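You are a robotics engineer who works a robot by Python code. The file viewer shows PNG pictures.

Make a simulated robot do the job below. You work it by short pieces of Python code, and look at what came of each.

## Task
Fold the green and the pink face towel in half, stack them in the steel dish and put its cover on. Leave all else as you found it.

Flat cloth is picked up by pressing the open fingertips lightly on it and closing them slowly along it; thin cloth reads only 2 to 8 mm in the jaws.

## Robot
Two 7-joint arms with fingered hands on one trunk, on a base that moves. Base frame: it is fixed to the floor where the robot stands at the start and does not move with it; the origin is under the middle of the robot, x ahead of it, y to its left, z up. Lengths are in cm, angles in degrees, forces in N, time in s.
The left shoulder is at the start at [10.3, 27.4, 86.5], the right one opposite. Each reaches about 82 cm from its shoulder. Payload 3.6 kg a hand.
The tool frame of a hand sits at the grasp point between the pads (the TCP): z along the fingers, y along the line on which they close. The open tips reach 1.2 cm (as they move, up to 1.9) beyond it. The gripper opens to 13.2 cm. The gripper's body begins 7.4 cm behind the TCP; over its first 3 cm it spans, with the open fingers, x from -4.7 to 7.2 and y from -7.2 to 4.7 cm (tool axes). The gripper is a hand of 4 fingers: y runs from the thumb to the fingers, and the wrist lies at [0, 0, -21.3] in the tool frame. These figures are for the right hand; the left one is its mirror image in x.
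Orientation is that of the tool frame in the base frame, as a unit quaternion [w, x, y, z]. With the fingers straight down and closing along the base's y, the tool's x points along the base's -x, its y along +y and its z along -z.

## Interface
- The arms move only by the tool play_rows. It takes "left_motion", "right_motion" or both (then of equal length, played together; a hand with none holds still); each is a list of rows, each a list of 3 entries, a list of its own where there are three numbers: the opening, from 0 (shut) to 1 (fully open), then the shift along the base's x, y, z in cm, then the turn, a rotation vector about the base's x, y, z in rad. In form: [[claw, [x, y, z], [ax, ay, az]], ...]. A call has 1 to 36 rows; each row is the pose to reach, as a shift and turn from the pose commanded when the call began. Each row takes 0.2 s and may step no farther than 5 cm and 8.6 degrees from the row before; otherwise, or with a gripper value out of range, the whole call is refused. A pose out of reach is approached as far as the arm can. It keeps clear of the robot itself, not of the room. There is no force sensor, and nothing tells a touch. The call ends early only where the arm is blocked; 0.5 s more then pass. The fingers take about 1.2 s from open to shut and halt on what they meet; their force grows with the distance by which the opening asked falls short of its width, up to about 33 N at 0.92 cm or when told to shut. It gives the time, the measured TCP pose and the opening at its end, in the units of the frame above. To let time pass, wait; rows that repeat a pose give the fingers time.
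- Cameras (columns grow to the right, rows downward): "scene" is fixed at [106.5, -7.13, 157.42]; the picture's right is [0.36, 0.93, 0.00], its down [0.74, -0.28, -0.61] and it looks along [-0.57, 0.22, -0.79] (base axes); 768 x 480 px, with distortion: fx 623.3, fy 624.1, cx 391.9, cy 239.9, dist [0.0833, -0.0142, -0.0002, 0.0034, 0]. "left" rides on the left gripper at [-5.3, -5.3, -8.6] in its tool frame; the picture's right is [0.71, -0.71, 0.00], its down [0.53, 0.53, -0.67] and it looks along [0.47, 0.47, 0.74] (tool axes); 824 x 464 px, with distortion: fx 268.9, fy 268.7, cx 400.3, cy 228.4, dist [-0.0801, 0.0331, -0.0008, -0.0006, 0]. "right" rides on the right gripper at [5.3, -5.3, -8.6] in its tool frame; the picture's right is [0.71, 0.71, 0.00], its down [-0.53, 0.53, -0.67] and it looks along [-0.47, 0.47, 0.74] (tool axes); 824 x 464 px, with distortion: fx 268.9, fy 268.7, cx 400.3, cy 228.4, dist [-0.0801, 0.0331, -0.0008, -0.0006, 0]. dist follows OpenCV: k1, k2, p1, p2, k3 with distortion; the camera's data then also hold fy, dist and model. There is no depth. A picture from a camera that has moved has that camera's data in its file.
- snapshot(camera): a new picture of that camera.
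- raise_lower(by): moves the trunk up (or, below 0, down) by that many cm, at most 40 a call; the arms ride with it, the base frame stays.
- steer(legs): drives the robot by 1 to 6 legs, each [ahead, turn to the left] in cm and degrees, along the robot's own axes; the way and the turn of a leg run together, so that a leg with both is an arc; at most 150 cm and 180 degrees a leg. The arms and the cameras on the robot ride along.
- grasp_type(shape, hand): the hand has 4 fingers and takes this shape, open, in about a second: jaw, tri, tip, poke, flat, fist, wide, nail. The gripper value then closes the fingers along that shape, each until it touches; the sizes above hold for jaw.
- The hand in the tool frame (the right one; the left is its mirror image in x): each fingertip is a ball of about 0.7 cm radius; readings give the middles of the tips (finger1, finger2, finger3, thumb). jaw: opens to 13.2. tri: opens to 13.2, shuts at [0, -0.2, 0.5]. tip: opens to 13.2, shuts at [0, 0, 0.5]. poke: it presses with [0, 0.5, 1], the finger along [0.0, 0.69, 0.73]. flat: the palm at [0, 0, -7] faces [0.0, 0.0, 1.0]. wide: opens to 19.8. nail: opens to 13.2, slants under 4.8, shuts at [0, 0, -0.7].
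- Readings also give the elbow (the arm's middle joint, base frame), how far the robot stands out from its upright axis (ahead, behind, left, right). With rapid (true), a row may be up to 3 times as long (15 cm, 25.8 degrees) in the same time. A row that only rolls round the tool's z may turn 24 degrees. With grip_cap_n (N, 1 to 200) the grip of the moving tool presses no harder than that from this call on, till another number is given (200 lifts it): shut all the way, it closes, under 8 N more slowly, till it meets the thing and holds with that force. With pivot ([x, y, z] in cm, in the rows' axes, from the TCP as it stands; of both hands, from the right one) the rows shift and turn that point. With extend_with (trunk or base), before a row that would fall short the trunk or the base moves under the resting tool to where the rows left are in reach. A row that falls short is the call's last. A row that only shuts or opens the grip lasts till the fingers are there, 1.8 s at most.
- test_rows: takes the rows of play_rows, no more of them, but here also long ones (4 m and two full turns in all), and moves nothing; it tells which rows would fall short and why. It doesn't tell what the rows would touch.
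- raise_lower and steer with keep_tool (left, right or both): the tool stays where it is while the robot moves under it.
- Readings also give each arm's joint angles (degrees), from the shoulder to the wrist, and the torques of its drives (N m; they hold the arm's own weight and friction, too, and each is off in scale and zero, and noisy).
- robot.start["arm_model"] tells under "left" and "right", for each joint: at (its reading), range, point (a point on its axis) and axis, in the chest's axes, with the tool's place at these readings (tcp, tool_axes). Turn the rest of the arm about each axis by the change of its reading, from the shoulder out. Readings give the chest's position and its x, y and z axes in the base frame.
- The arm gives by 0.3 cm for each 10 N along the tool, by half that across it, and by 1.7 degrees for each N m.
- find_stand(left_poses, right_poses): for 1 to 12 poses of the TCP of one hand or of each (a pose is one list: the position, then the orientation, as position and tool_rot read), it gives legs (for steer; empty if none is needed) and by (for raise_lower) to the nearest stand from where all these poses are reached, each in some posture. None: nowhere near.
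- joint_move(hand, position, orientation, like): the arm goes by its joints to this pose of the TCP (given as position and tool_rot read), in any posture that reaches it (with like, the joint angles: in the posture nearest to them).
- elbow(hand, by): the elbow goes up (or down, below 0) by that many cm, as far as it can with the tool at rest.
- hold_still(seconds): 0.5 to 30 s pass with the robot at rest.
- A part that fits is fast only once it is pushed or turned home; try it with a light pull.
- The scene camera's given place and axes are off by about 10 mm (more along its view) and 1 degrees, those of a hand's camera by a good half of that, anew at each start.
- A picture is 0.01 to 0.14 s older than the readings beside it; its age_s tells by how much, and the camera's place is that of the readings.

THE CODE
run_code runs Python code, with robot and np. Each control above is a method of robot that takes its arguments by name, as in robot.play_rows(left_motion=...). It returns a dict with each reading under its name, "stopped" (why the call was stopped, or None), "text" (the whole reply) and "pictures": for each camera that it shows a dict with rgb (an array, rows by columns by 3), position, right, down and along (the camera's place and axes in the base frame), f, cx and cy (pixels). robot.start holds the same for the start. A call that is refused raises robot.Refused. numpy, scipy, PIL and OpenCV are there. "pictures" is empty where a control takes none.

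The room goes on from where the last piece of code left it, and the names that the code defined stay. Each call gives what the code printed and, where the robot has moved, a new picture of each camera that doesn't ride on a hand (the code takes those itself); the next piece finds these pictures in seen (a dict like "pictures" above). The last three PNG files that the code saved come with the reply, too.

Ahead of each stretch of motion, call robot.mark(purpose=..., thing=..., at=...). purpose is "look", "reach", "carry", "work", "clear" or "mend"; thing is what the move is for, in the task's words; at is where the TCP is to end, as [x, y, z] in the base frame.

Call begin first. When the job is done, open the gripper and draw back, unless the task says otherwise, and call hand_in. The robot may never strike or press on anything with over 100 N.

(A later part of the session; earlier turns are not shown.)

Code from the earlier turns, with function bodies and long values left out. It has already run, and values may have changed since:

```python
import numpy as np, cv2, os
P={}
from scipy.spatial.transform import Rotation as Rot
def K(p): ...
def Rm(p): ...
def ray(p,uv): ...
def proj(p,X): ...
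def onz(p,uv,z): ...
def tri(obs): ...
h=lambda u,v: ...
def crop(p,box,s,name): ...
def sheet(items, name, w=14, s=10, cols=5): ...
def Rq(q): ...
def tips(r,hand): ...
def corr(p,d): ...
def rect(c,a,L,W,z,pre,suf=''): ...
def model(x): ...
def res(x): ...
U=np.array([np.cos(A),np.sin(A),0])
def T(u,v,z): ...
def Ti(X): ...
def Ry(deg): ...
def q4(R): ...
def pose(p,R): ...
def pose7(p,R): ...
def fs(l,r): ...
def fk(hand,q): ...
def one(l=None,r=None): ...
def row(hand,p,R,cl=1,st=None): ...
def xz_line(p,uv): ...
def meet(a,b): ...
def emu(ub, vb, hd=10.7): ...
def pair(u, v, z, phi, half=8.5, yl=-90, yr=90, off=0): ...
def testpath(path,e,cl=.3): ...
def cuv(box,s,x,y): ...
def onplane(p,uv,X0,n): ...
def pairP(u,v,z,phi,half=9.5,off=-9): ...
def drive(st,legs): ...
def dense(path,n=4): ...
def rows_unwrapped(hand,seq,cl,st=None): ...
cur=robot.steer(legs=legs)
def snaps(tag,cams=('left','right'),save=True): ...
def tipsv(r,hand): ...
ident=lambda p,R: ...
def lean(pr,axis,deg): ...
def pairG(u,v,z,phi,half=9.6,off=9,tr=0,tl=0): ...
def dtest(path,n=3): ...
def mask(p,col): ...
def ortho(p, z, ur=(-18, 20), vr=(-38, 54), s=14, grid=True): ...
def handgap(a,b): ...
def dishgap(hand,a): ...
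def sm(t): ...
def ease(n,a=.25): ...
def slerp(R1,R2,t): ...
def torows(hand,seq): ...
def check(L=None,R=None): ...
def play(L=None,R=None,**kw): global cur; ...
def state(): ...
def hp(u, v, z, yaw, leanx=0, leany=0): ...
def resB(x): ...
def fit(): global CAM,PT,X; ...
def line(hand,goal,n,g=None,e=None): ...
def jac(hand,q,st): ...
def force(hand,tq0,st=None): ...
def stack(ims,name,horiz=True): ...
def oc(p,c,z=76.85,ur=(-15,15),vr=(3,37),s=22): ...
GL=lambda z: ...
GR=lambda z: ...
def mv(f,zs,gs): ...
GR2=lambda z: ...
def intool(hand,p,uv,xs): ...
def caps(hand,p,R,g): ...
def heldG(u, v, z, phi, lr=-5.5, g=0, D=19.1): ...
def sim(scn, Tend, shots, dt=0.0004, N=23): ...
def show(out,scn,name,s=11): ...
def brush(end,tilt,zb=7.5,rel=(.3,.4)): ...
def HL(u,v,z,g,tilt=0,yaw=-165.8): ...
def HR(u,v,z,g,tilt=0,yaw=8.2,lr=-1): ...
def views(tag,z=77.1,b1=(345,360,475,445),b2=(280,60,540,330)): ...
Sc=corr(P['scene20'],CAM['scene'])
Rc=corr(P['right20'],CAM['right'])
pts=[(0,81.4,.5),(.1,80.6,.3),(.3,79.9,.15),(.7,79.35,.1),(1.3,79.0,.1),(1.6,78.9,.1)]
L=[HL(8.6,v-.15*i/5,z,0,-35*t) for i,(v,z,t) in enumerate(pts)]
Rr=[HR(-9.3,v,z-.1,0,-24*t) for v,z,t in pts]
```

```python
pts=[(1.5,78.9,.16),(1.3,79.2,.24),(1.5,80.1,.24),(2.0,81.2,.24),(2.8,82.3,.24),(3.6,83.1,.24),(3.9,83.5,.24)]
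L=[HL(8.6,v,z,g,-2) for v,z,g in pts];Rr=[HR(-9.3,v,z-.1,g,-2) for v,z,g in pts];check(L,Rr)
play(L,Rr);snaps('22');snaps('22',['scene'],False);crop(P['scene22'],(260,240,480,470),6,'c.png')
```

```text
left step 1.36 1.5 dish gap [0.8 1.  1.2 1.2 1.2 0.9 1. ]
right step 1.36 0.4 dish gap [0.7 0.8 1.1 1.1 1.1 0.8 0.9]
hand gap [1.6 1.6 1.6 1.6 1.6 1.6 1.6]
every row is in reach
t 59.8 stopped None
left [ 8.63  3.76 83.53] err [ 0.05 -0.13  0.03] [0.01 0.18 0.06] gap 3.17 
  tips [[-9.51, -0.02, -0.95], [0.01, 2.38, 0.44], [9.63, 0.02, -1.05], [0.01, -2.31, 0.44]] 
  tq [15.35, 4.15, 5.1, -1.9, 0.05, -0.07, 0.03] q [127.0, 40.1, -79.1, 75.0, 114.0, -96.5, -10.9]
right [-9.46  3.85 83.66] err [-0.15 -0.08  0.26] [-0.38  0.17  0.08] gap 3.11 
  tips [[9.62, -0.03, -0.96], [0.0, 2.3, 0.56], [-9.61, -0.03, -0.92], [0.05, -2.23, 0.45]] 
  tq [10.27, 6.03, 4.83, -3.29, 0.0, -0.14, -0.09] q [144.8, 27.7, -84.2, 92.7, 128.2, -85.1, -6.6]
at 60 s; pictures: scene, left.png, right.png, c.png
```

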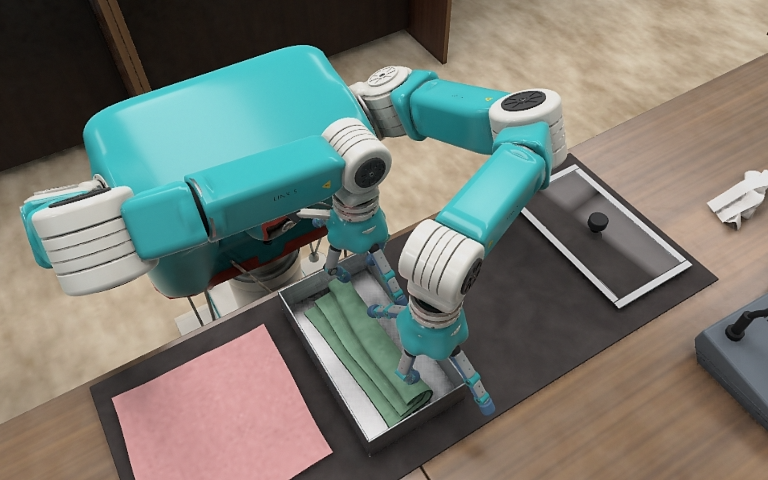

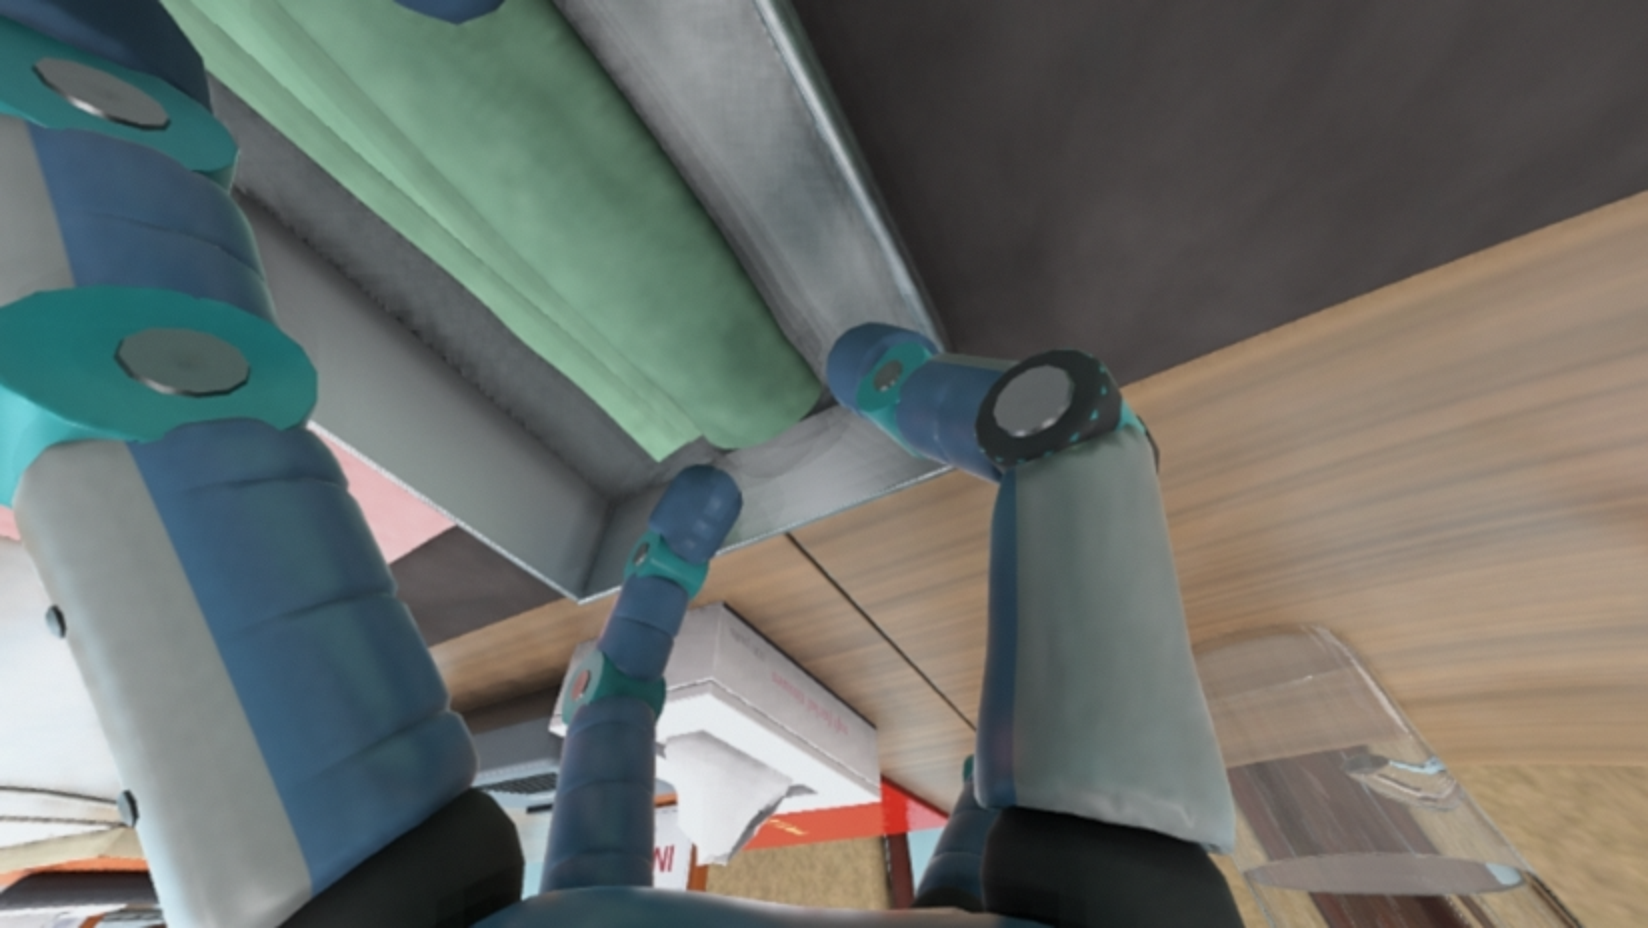

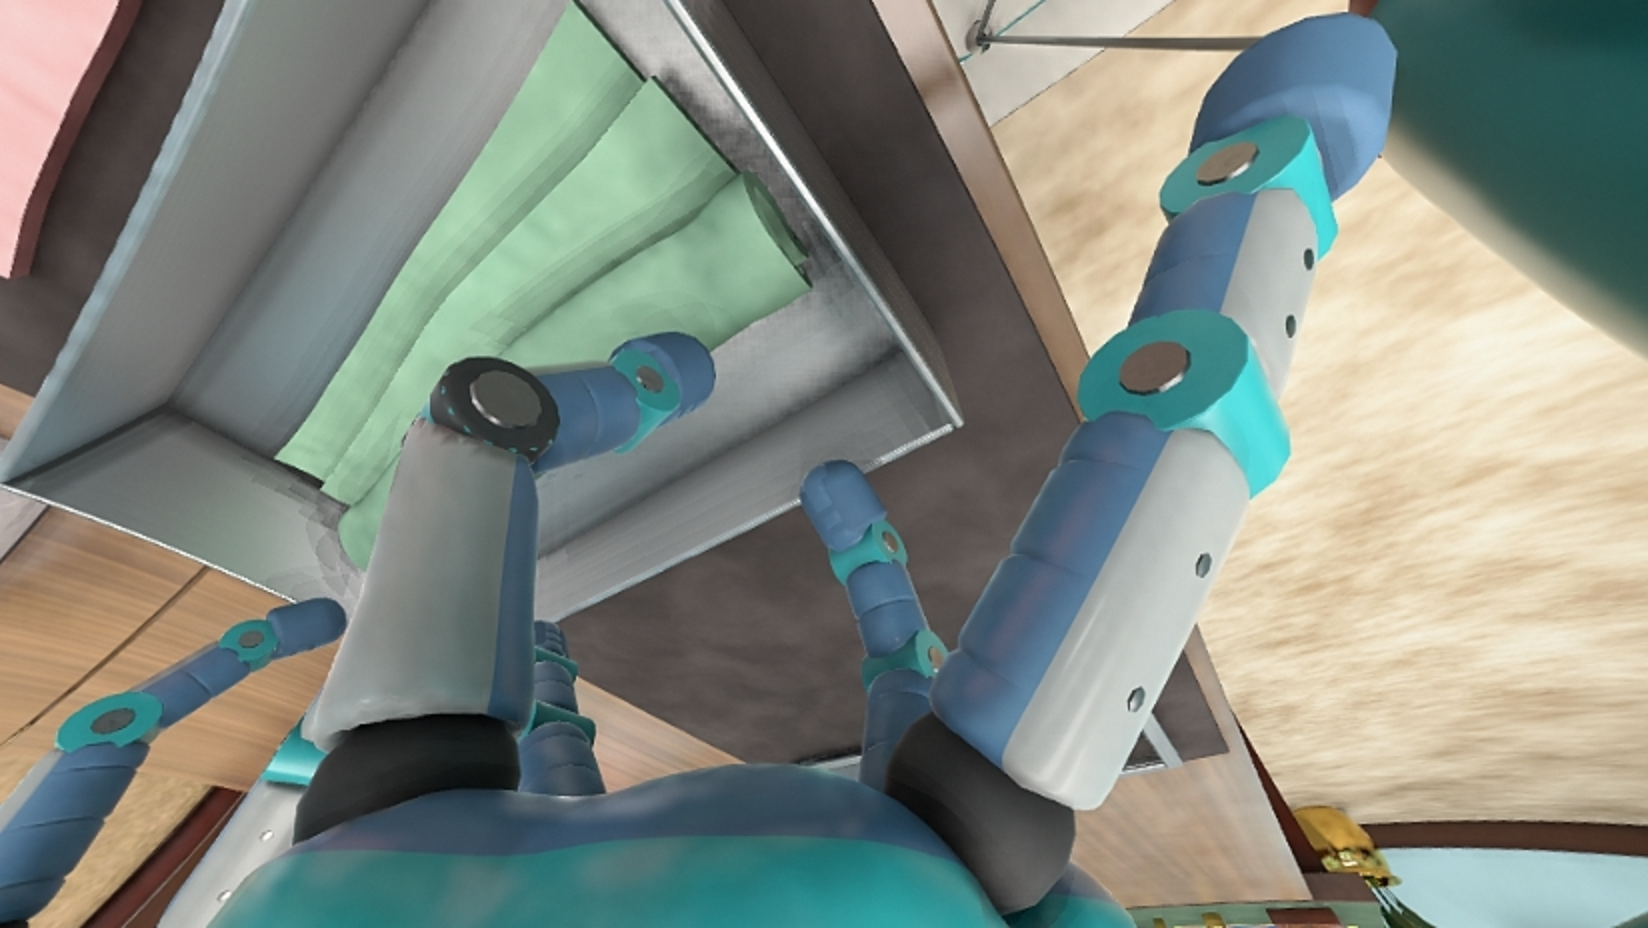

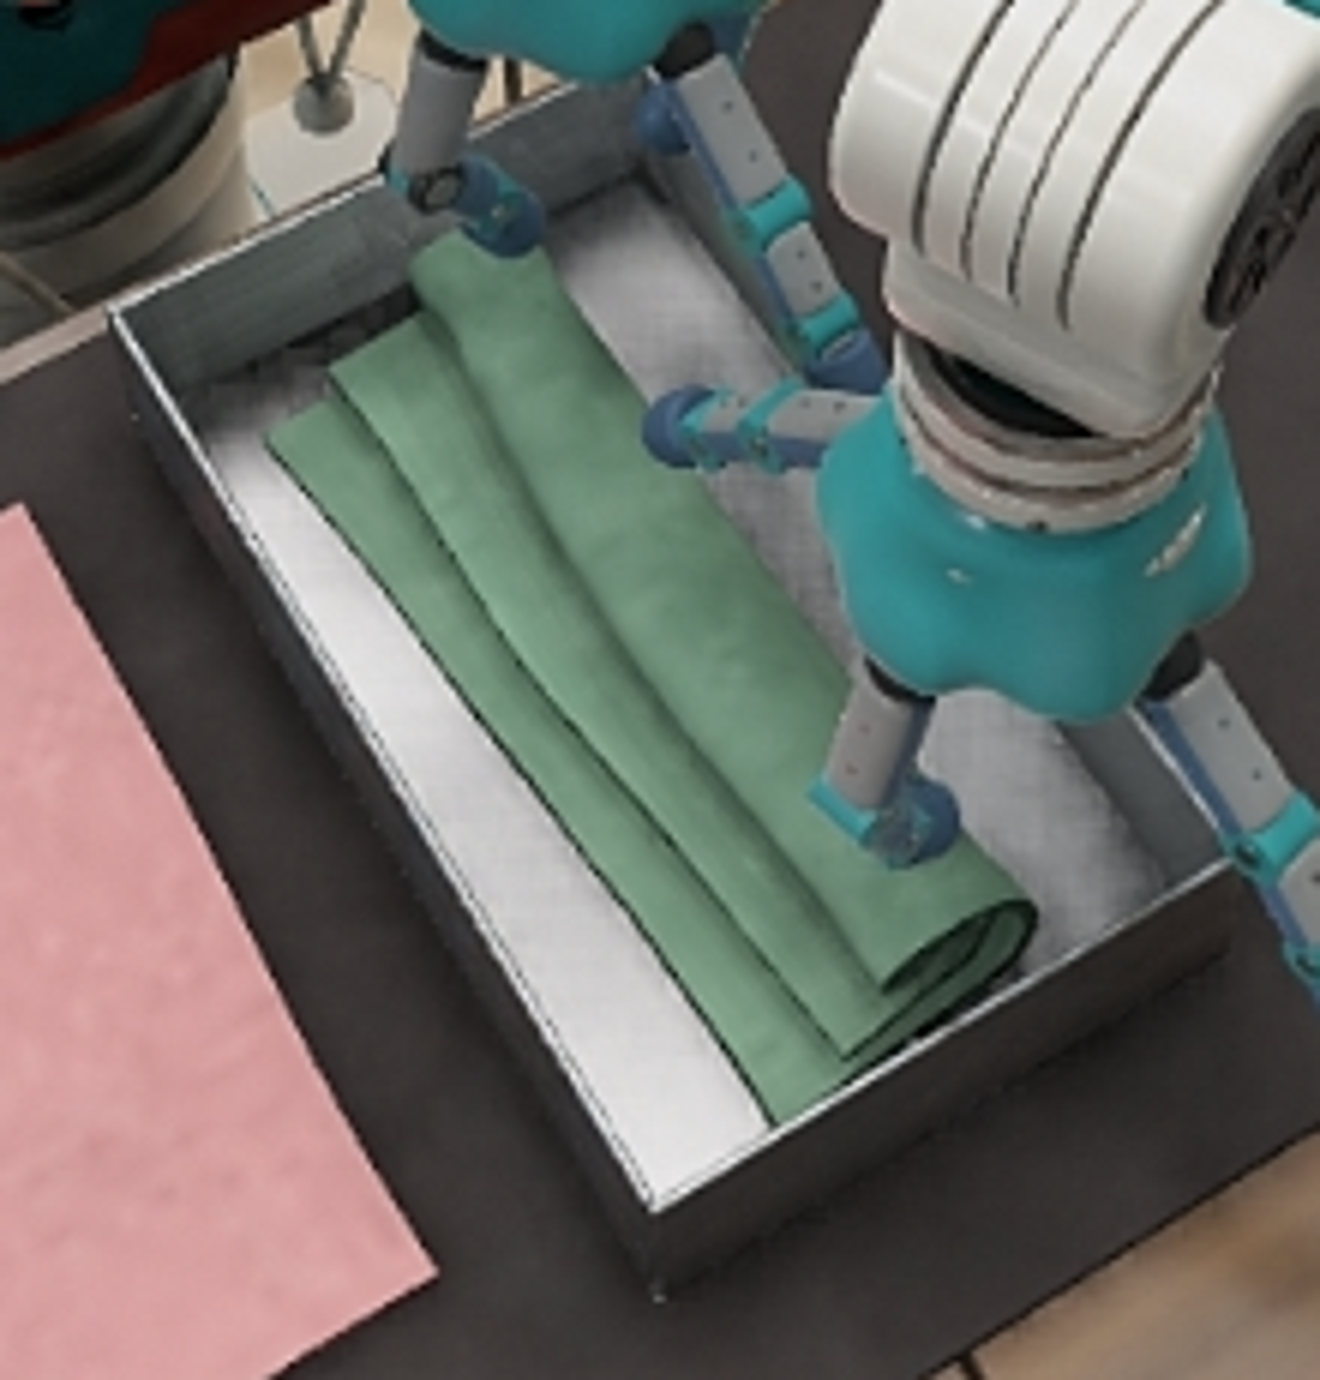

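```python
Sc=corr(P['scene22'],CAM['scene']);Rc=corr(P['right22'],CAM['right']);Lc=corr(P['left22'],CAM['left'])
stack([oc(P['scene22'],'scene',77.3,(-14,14),(-9,9),30),oc(P['right22'],'right',77.3,(-14,14),(-9,9),30),oc(P['left22'],'left',77.3,(-14,14),(-9,9),30)],'a.png')
b=(260,240)
for nm,s_,r_ in[('top R',(328,370),(653,76)),('flap end R',(408,268),(748,171)),('top L',(843,1057),(319,487))]:
    x,e_=tri([(Sc,cuv(b,6,*s_)),(Rc,h(*r_))]);print(nm,Ti(x),e_)
for nm,xy in[('flap end',(880,985)),('roll top',(985,903)),('roll back',(1035,915)),('roll low',(1010,970)),('top edge',(843,1057))]: print(nm,Ti(onplane(Sc,cuv(b,6,*xy),T(10.7,0,0),U)))
crop(P['scene22'],(385,375,445,435),16,'b.png');crop(P['right22'],(310,20,430,170),7,'c.png')
```

```text
top R [-10.92  -3.01  77.62] [0.0031670039554791887, 0.0031670039554773364]
flap end R [-11.71  -0.2   78.95] [0.00807671533079083, 0.00807671533079017]
top L [10.89 -1.66 77.66] [0.006579730434792626, 0.006579730434792114]
flap end [10.7  -0.6  79.78]
roll top [10.7   2.09 80.77]
roll back [10.7   3.53 78.53]
roll low [10.7   2.97 76.3 ]
top edge [10.7  -1.52 77.11]
at 60 s; pictures: a.png, b.png, c.png
```

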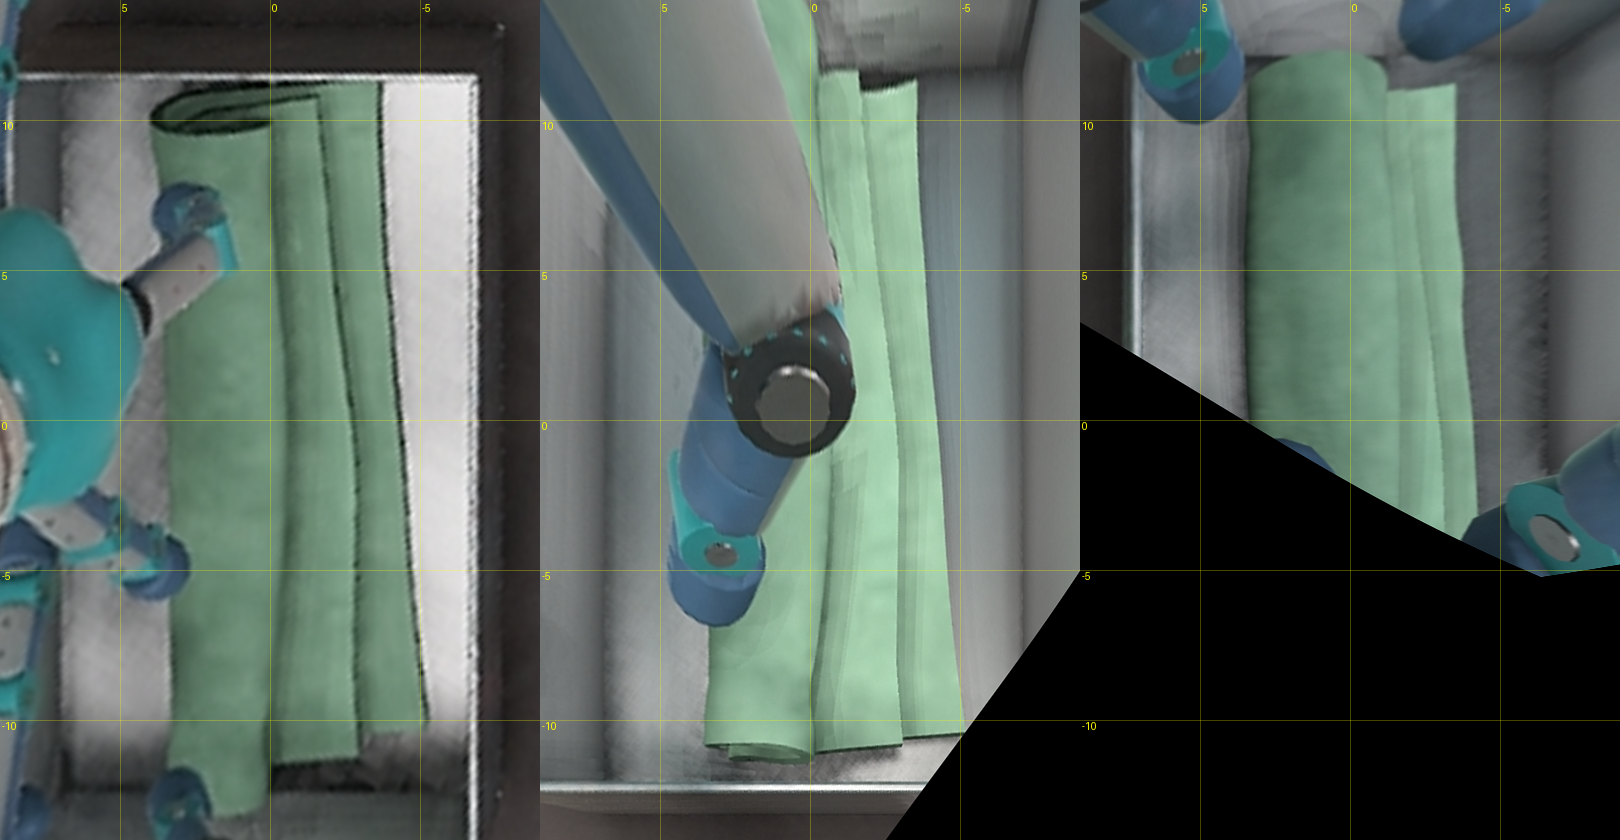

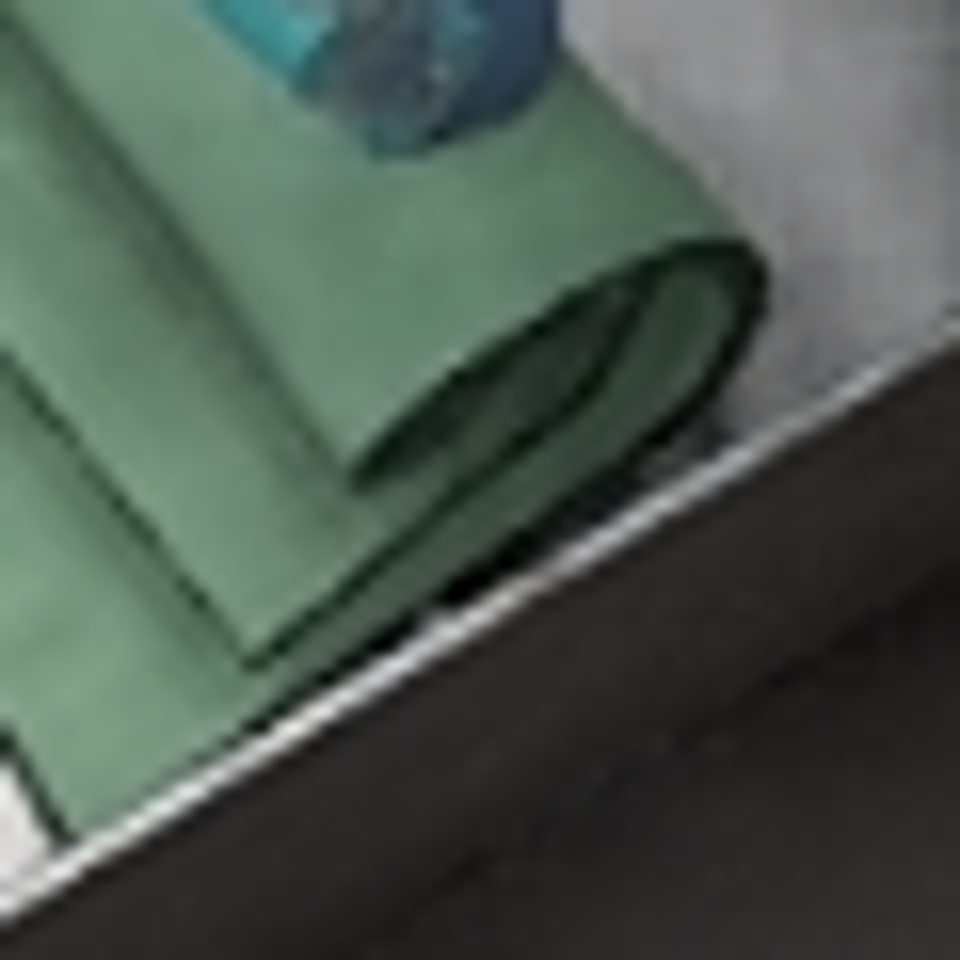

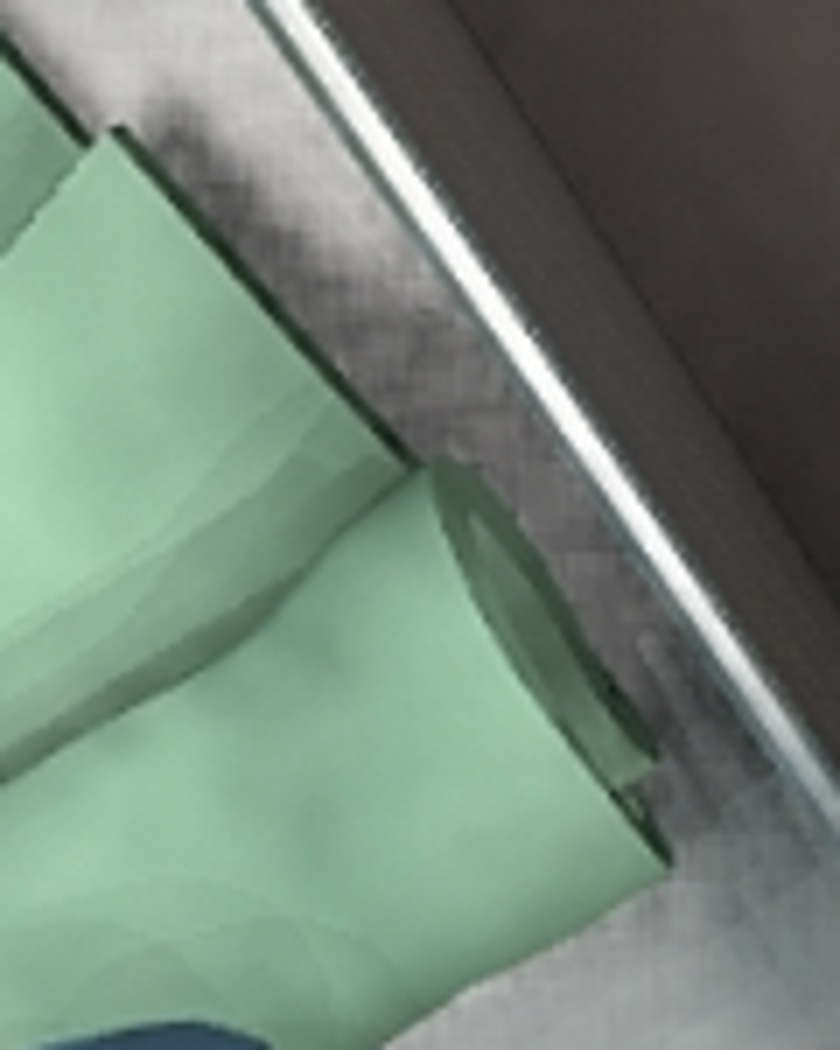

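```python
def pinpose(hand,u,vpin,zpin,a,lev):
    # the tip on the -v side stands at (vpin,zpin); the other is 2a away and lev higher
    th=np.degrees(np.arcsin(lev/(2*a)));g=(a-.7)/6.6
    if hand=='left': R_=Ry(10.7-165.8)*Rot.from_euler('y',LEANL,degrees=True);off=[0,a,.48]
    else: R_=Ry(10.7+8.2)*Rot.from_euler('y',-4,degrees=True);off=[0,-a,.48]
    R_=Rot.from_rotvec(U*np.radians(th))*R_;o=R_.apply(off)
    p=T(u,vpin,zpin)-o+U*(o@U);return (p,R_,g)
for LEANL in(2,-2): p,R_,g=pinpose('left',8.5,0,77,1,0);print(LEANL,Ti(p+R_.apply([0,0,-21])))
LEANL=2 if Ti(pinpose('left',8.5,0,77,1,0)[0]+pinpose('left',8.5,0,77,1,0)[1].apply([0,0,-21]))[0]<8.5 else -2
a0=.95
sl=[(.6,83.0,1.7,0),(-1.0,82.6,1.2,-.1),(-2.6,81.6,a0,-.15),(-3.3,80.3,a0,-.15),(-3.4,79.0,a0,-.15),(-3.35,78.1,a0,-.15),(-3.3,77.7,a0,-.15),(-2.9,77.7,a0,-.15),(-2.1,77.7,a0,-.15),(-1.6,77.7,a0,-.15),(-1.55,77.5,a0,.1),(-1.55,77.3,a0,.35),(-1.55,77.12,a0,.6)]
sr=[(.6,83.0,1.7,0),(-1.0,82.6,1.2,0),(-2.3,81.6,a0,0),(-2.9,80.3,a0,0),(-3.0,79.0,a0,0),(-2.9,78.0,a0,0),(-2.85,77.48,a0,0),(-2.65,77.48,a0,0),(-2.25,77.48,a0,0),(-2.0,77.48,a0,0),(-2.0,77.42,a0,.12),(-2.0,77.38,a0,.25),(-2.0,77.35,a0,.35)]
aa=np.linspace(0,1,14)[1:]
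sl2=[(-1.55-3.7*t,77.12,a0+4.15*t,.6+.08*min(1,5*t)) for t in aa];sr2=[(-2.0-1.6*t,77.35,a0+3.25*t,.35) for t in aa]
L=[pinpose('left',8.3,*s) for s in sl+sl2];Rr=[pinpose('right',-8.8,*s) for s in sr+sr2];check(L,Rr)
```

```text
2 [ 7.79  0.79 98.47]
-2 [ 9.21  1.15 98.47]
left step 2.11 7.8 dish gap [2.7 3.4 1.8 1.3 0.7 0.3 0.1 0.1 0.1 0.1 0.2 0.2 0.2 0.7 0.9 0.9 0.9 0.9
 0.9 0.9 0.9 0.9 0.9 0.8 0.8 0.7]
right step 2.13 3.9 dish gap [2.7 3.1 2.4 1.9 1.  0.5 0.5 0.6 0.6 0.6 0.6 0.6 0.5 0.8 0.9 1.1 1.2 1.3
 1.3 1.3 1.3 1.3 1.3 1.3 1.2 1. ]
hand gap [1.4 1.3 1.8 1.9 1.9 1.9 1.9 1.7 1.4 1.1 1.1 1.2 1.3 1.4 1.5 1.5 1.6 1.6
 1.7 1.8 1.9 2.  2.1 2.1 2.2 2.3]
every row is in reach
at 60 s; pictures: scene
```

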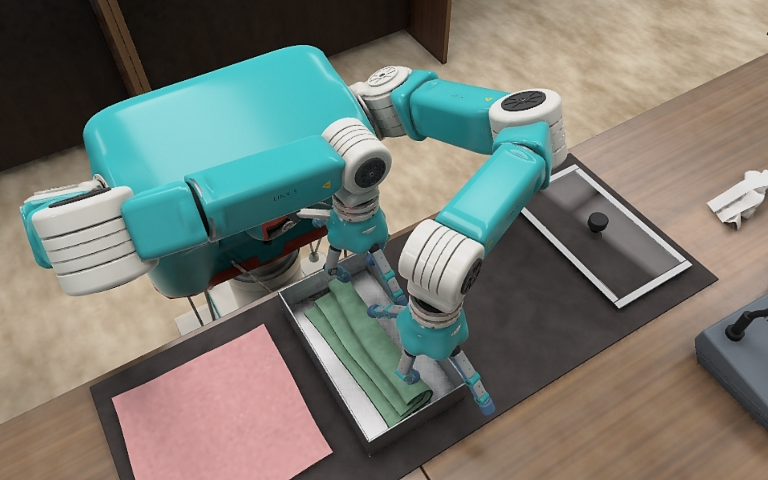

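```python
LEANL=-.5;a0=.87
sl=[(.6,83.0,1.7,0),(-1.0,82.6,1.2,-.1),(-2.5,81.6,a0,-.15),(-3.1,80.3,a0,-.15),(-3.2,79.0,a0,-.15),(-3.1,78.1,a0,-.15),(-3.0,77.68,a0,-.15),(-2.7,77.66,a0,-.15),(-1.95,77.66,a0,-.15),(-1.5,77.66,a0,-.15),(-1.45,77.5,a0,.08),(-1.45,77.3,a0,.31),(-1.45,77.12,a0,.54)]
sr=[(.6,83.0,1.7,0),(-1.0,82.6,1.2,0),(-2.2,81.6,a0,0),(-2.7,80.3,a0,0),(-2.8,79.0,a0,0),(-2.7,78.0,a0,0),(-2.62,77.48,a0,0),(-2.5,77.46,a0,0),(-2.2,77.46,a0,0),(-2.0,77.46,a0,0),(-2.0,77.42,a0,.11),(-2.0,77.38,a0,.22),(-2.0,77.35,a0,.32)]
L=[pinpose('left',8.8,*s) for s in sl];Rr=[pinpose('right',-8.8,*s) for s in sr];check(L,Rr)
TQ={hd:np.array(cur[hd+'_joint torques']) for hd in('left','right')}
robot.mark(purpose='mend',thing='green face towel',at=list(map(float,pinpose('left',8.8,-5.2,77.1,5.1,.6)[0])))
play(L,Rr);snaps('23');snaps('23',['scene'],False);crop(P['scene23'],(260,240,480,470),6,'c.png')
for hd in TQ: print(force(hd,TQ[hd])[:2])
```

```text
left step 2.11 7.8 dish gap [2.7 3.  2.3 1.7 1.1 0.7 0.5 0.5 0.5 0.5 0.6 0.6 0.4]
right step 2.13 3.8 dish gap [2.7 3.1 2.4 1.9 1.1 0.7 0.6 0.6 0.6 0.6 0.6 0.6 0.5]
hand gap [1.5 1.4 2.  2.1 2.1 2.1 2.1 1.9 1.5 1.3 1.3 1.4 1.5]
every row is in reach
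t 62.9 stopped None
left [ 8.76 -0.63 78.03] err [-0.07  0.16  0.19] [-0.07  0.26  0.21] gap 0.28 
  tips [[-9.04, 0.0, -0.44], [-0.01, 0.64, 0.39], [9.64, -0.03, -0.94], [-0.02, -1.08, 0.56]] 
  tq [13.39, 4.19, 3.48, -1.35, -0.05, 0.02, 0.02] q [129.0, 18.3, -89.2, 56.0, 109.3, -105.5, -12.8]
right [-8.85 -1.2  78.46] err [-0.05  0.04  0.48] [ 0.13 -0.06 -0.03] gap 0.32 
  tips [[9.58, -0.05, -0.96], [0.0, 0.91, 0.52], [-9.53, 0.04, -0.85], [-0.03, -0.76, 0.28]] 
  tq [8.6, 2.47, 3.48, -1.39, 0.23, 0.04, 0.02] q [137.2, 44.2, -86.3, 117.3, 115.7, -65.5, 0.3]
(array([ 0.17, -2.3 ,  4.13]), 4.172752583462402)
(array([ 3.61, -3.49,  8.69]), 8.057404704139326)
at 63 s; pictures: scene, left.png, right.png, c.png
```

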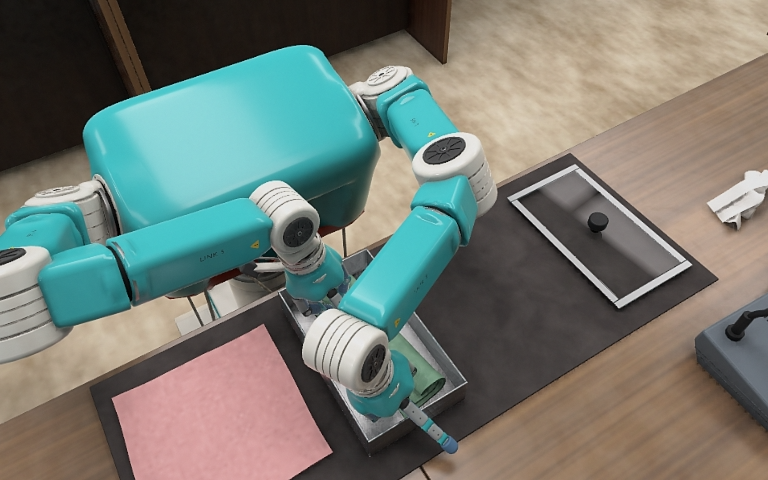

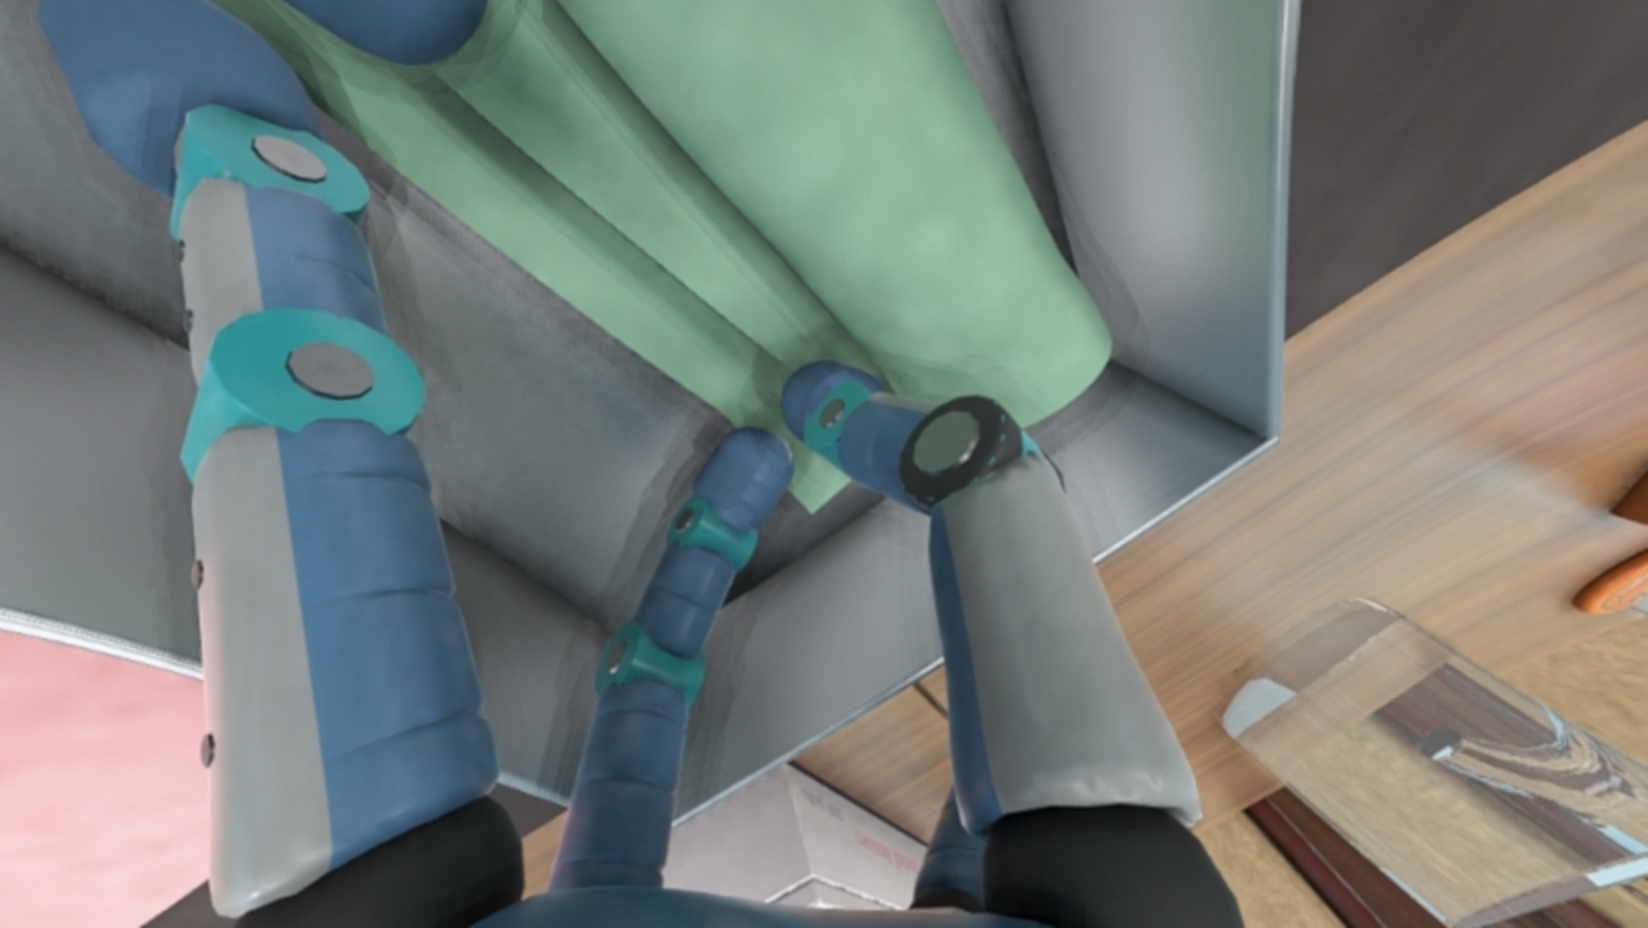

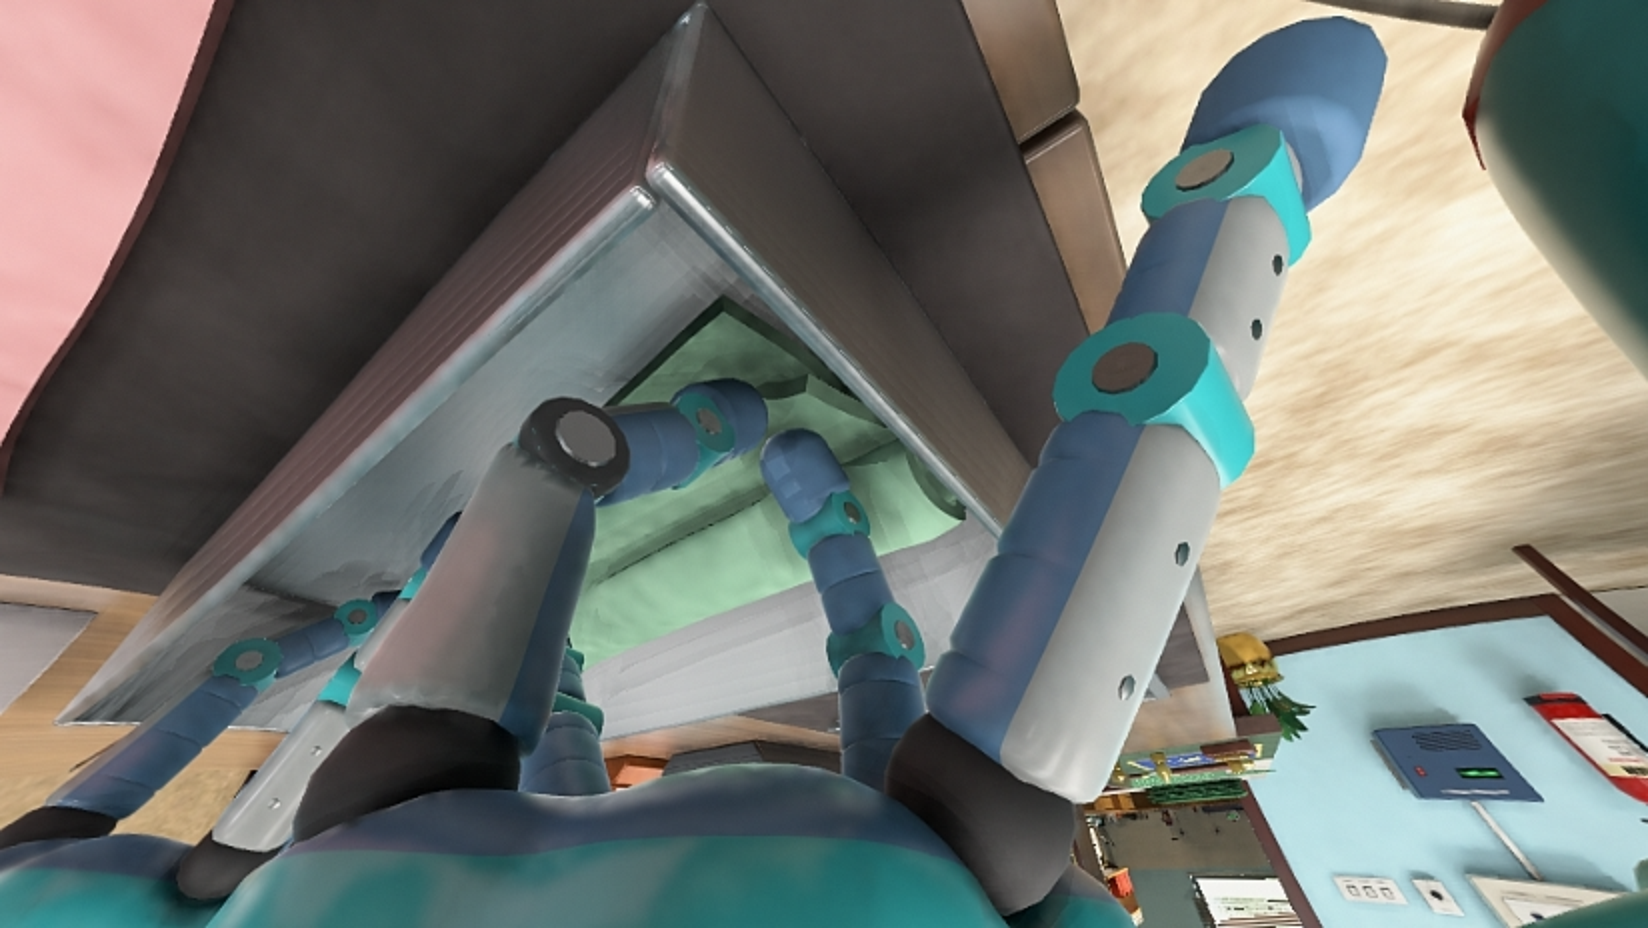

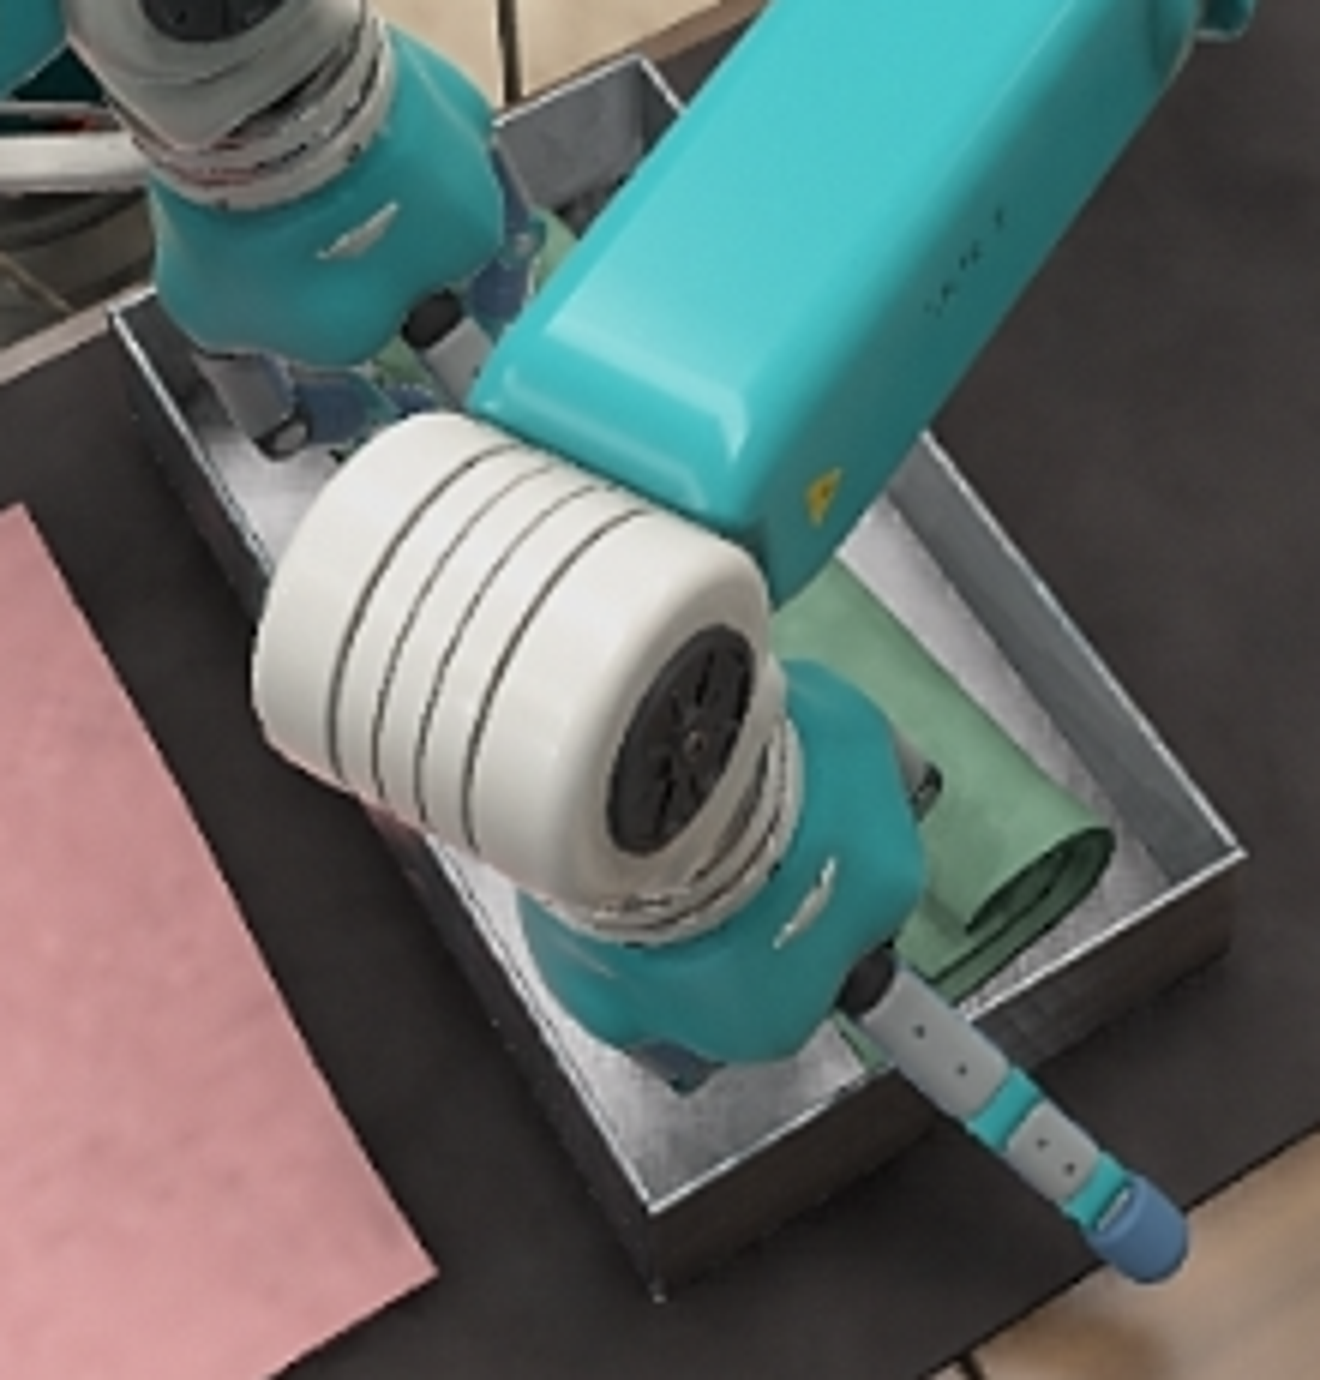

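```python
import inspect, time
o=snaps('24',('left','right','scene'),save=False)
crop(P['left24'],(250,60,560,330),4,'a.png');crop(P['right24'],(280,60,560,330),4,'b.png')
crop(P['scene24'],(330,330,490,460),8,'c.png')
print(P['left24']['st'].keys())
state()
```

```text
dict_keys(['stopped', 'taken'])
left [ 8.76 -0.63 78.03] err [-0.07  0.16  0.19] [-0.07  0.26  0.21] gap 0.28 
  tips [[-9.04, 0.0, -0.44], [-0.01, 0.64, 0.39], [9.64, -0.03, -0.94], [-0.02, -1.08, 0.56]] 
  tq [13.39, 4.19, 3.48, -1.35, -0.05, 0.02, 0.02] q [129.0, 18.3, -89.2, 56.0, 109.3, -105.5, -12.8]
right [-8.85 -1.2  78.46] err [-0.05  0.04  0.48] [ 0.13 -0.06 -0.03] gap 0.32 
  tips [[9.58, -0.05, -0.96], [0.0, 0.91, 0.52], [-9.53, 0.04, -0.85], [-0.03, -0.76, 0.28]] 
  tq [8.6, 2.47, 3.48, -1.39, 0.23, 0.04, 0.02] q [137.2, 44.2, -86.3, 117.3, 115.7, -65.5, 0.3]
at 63 s; pictures: a.png, b.png, c.png
```

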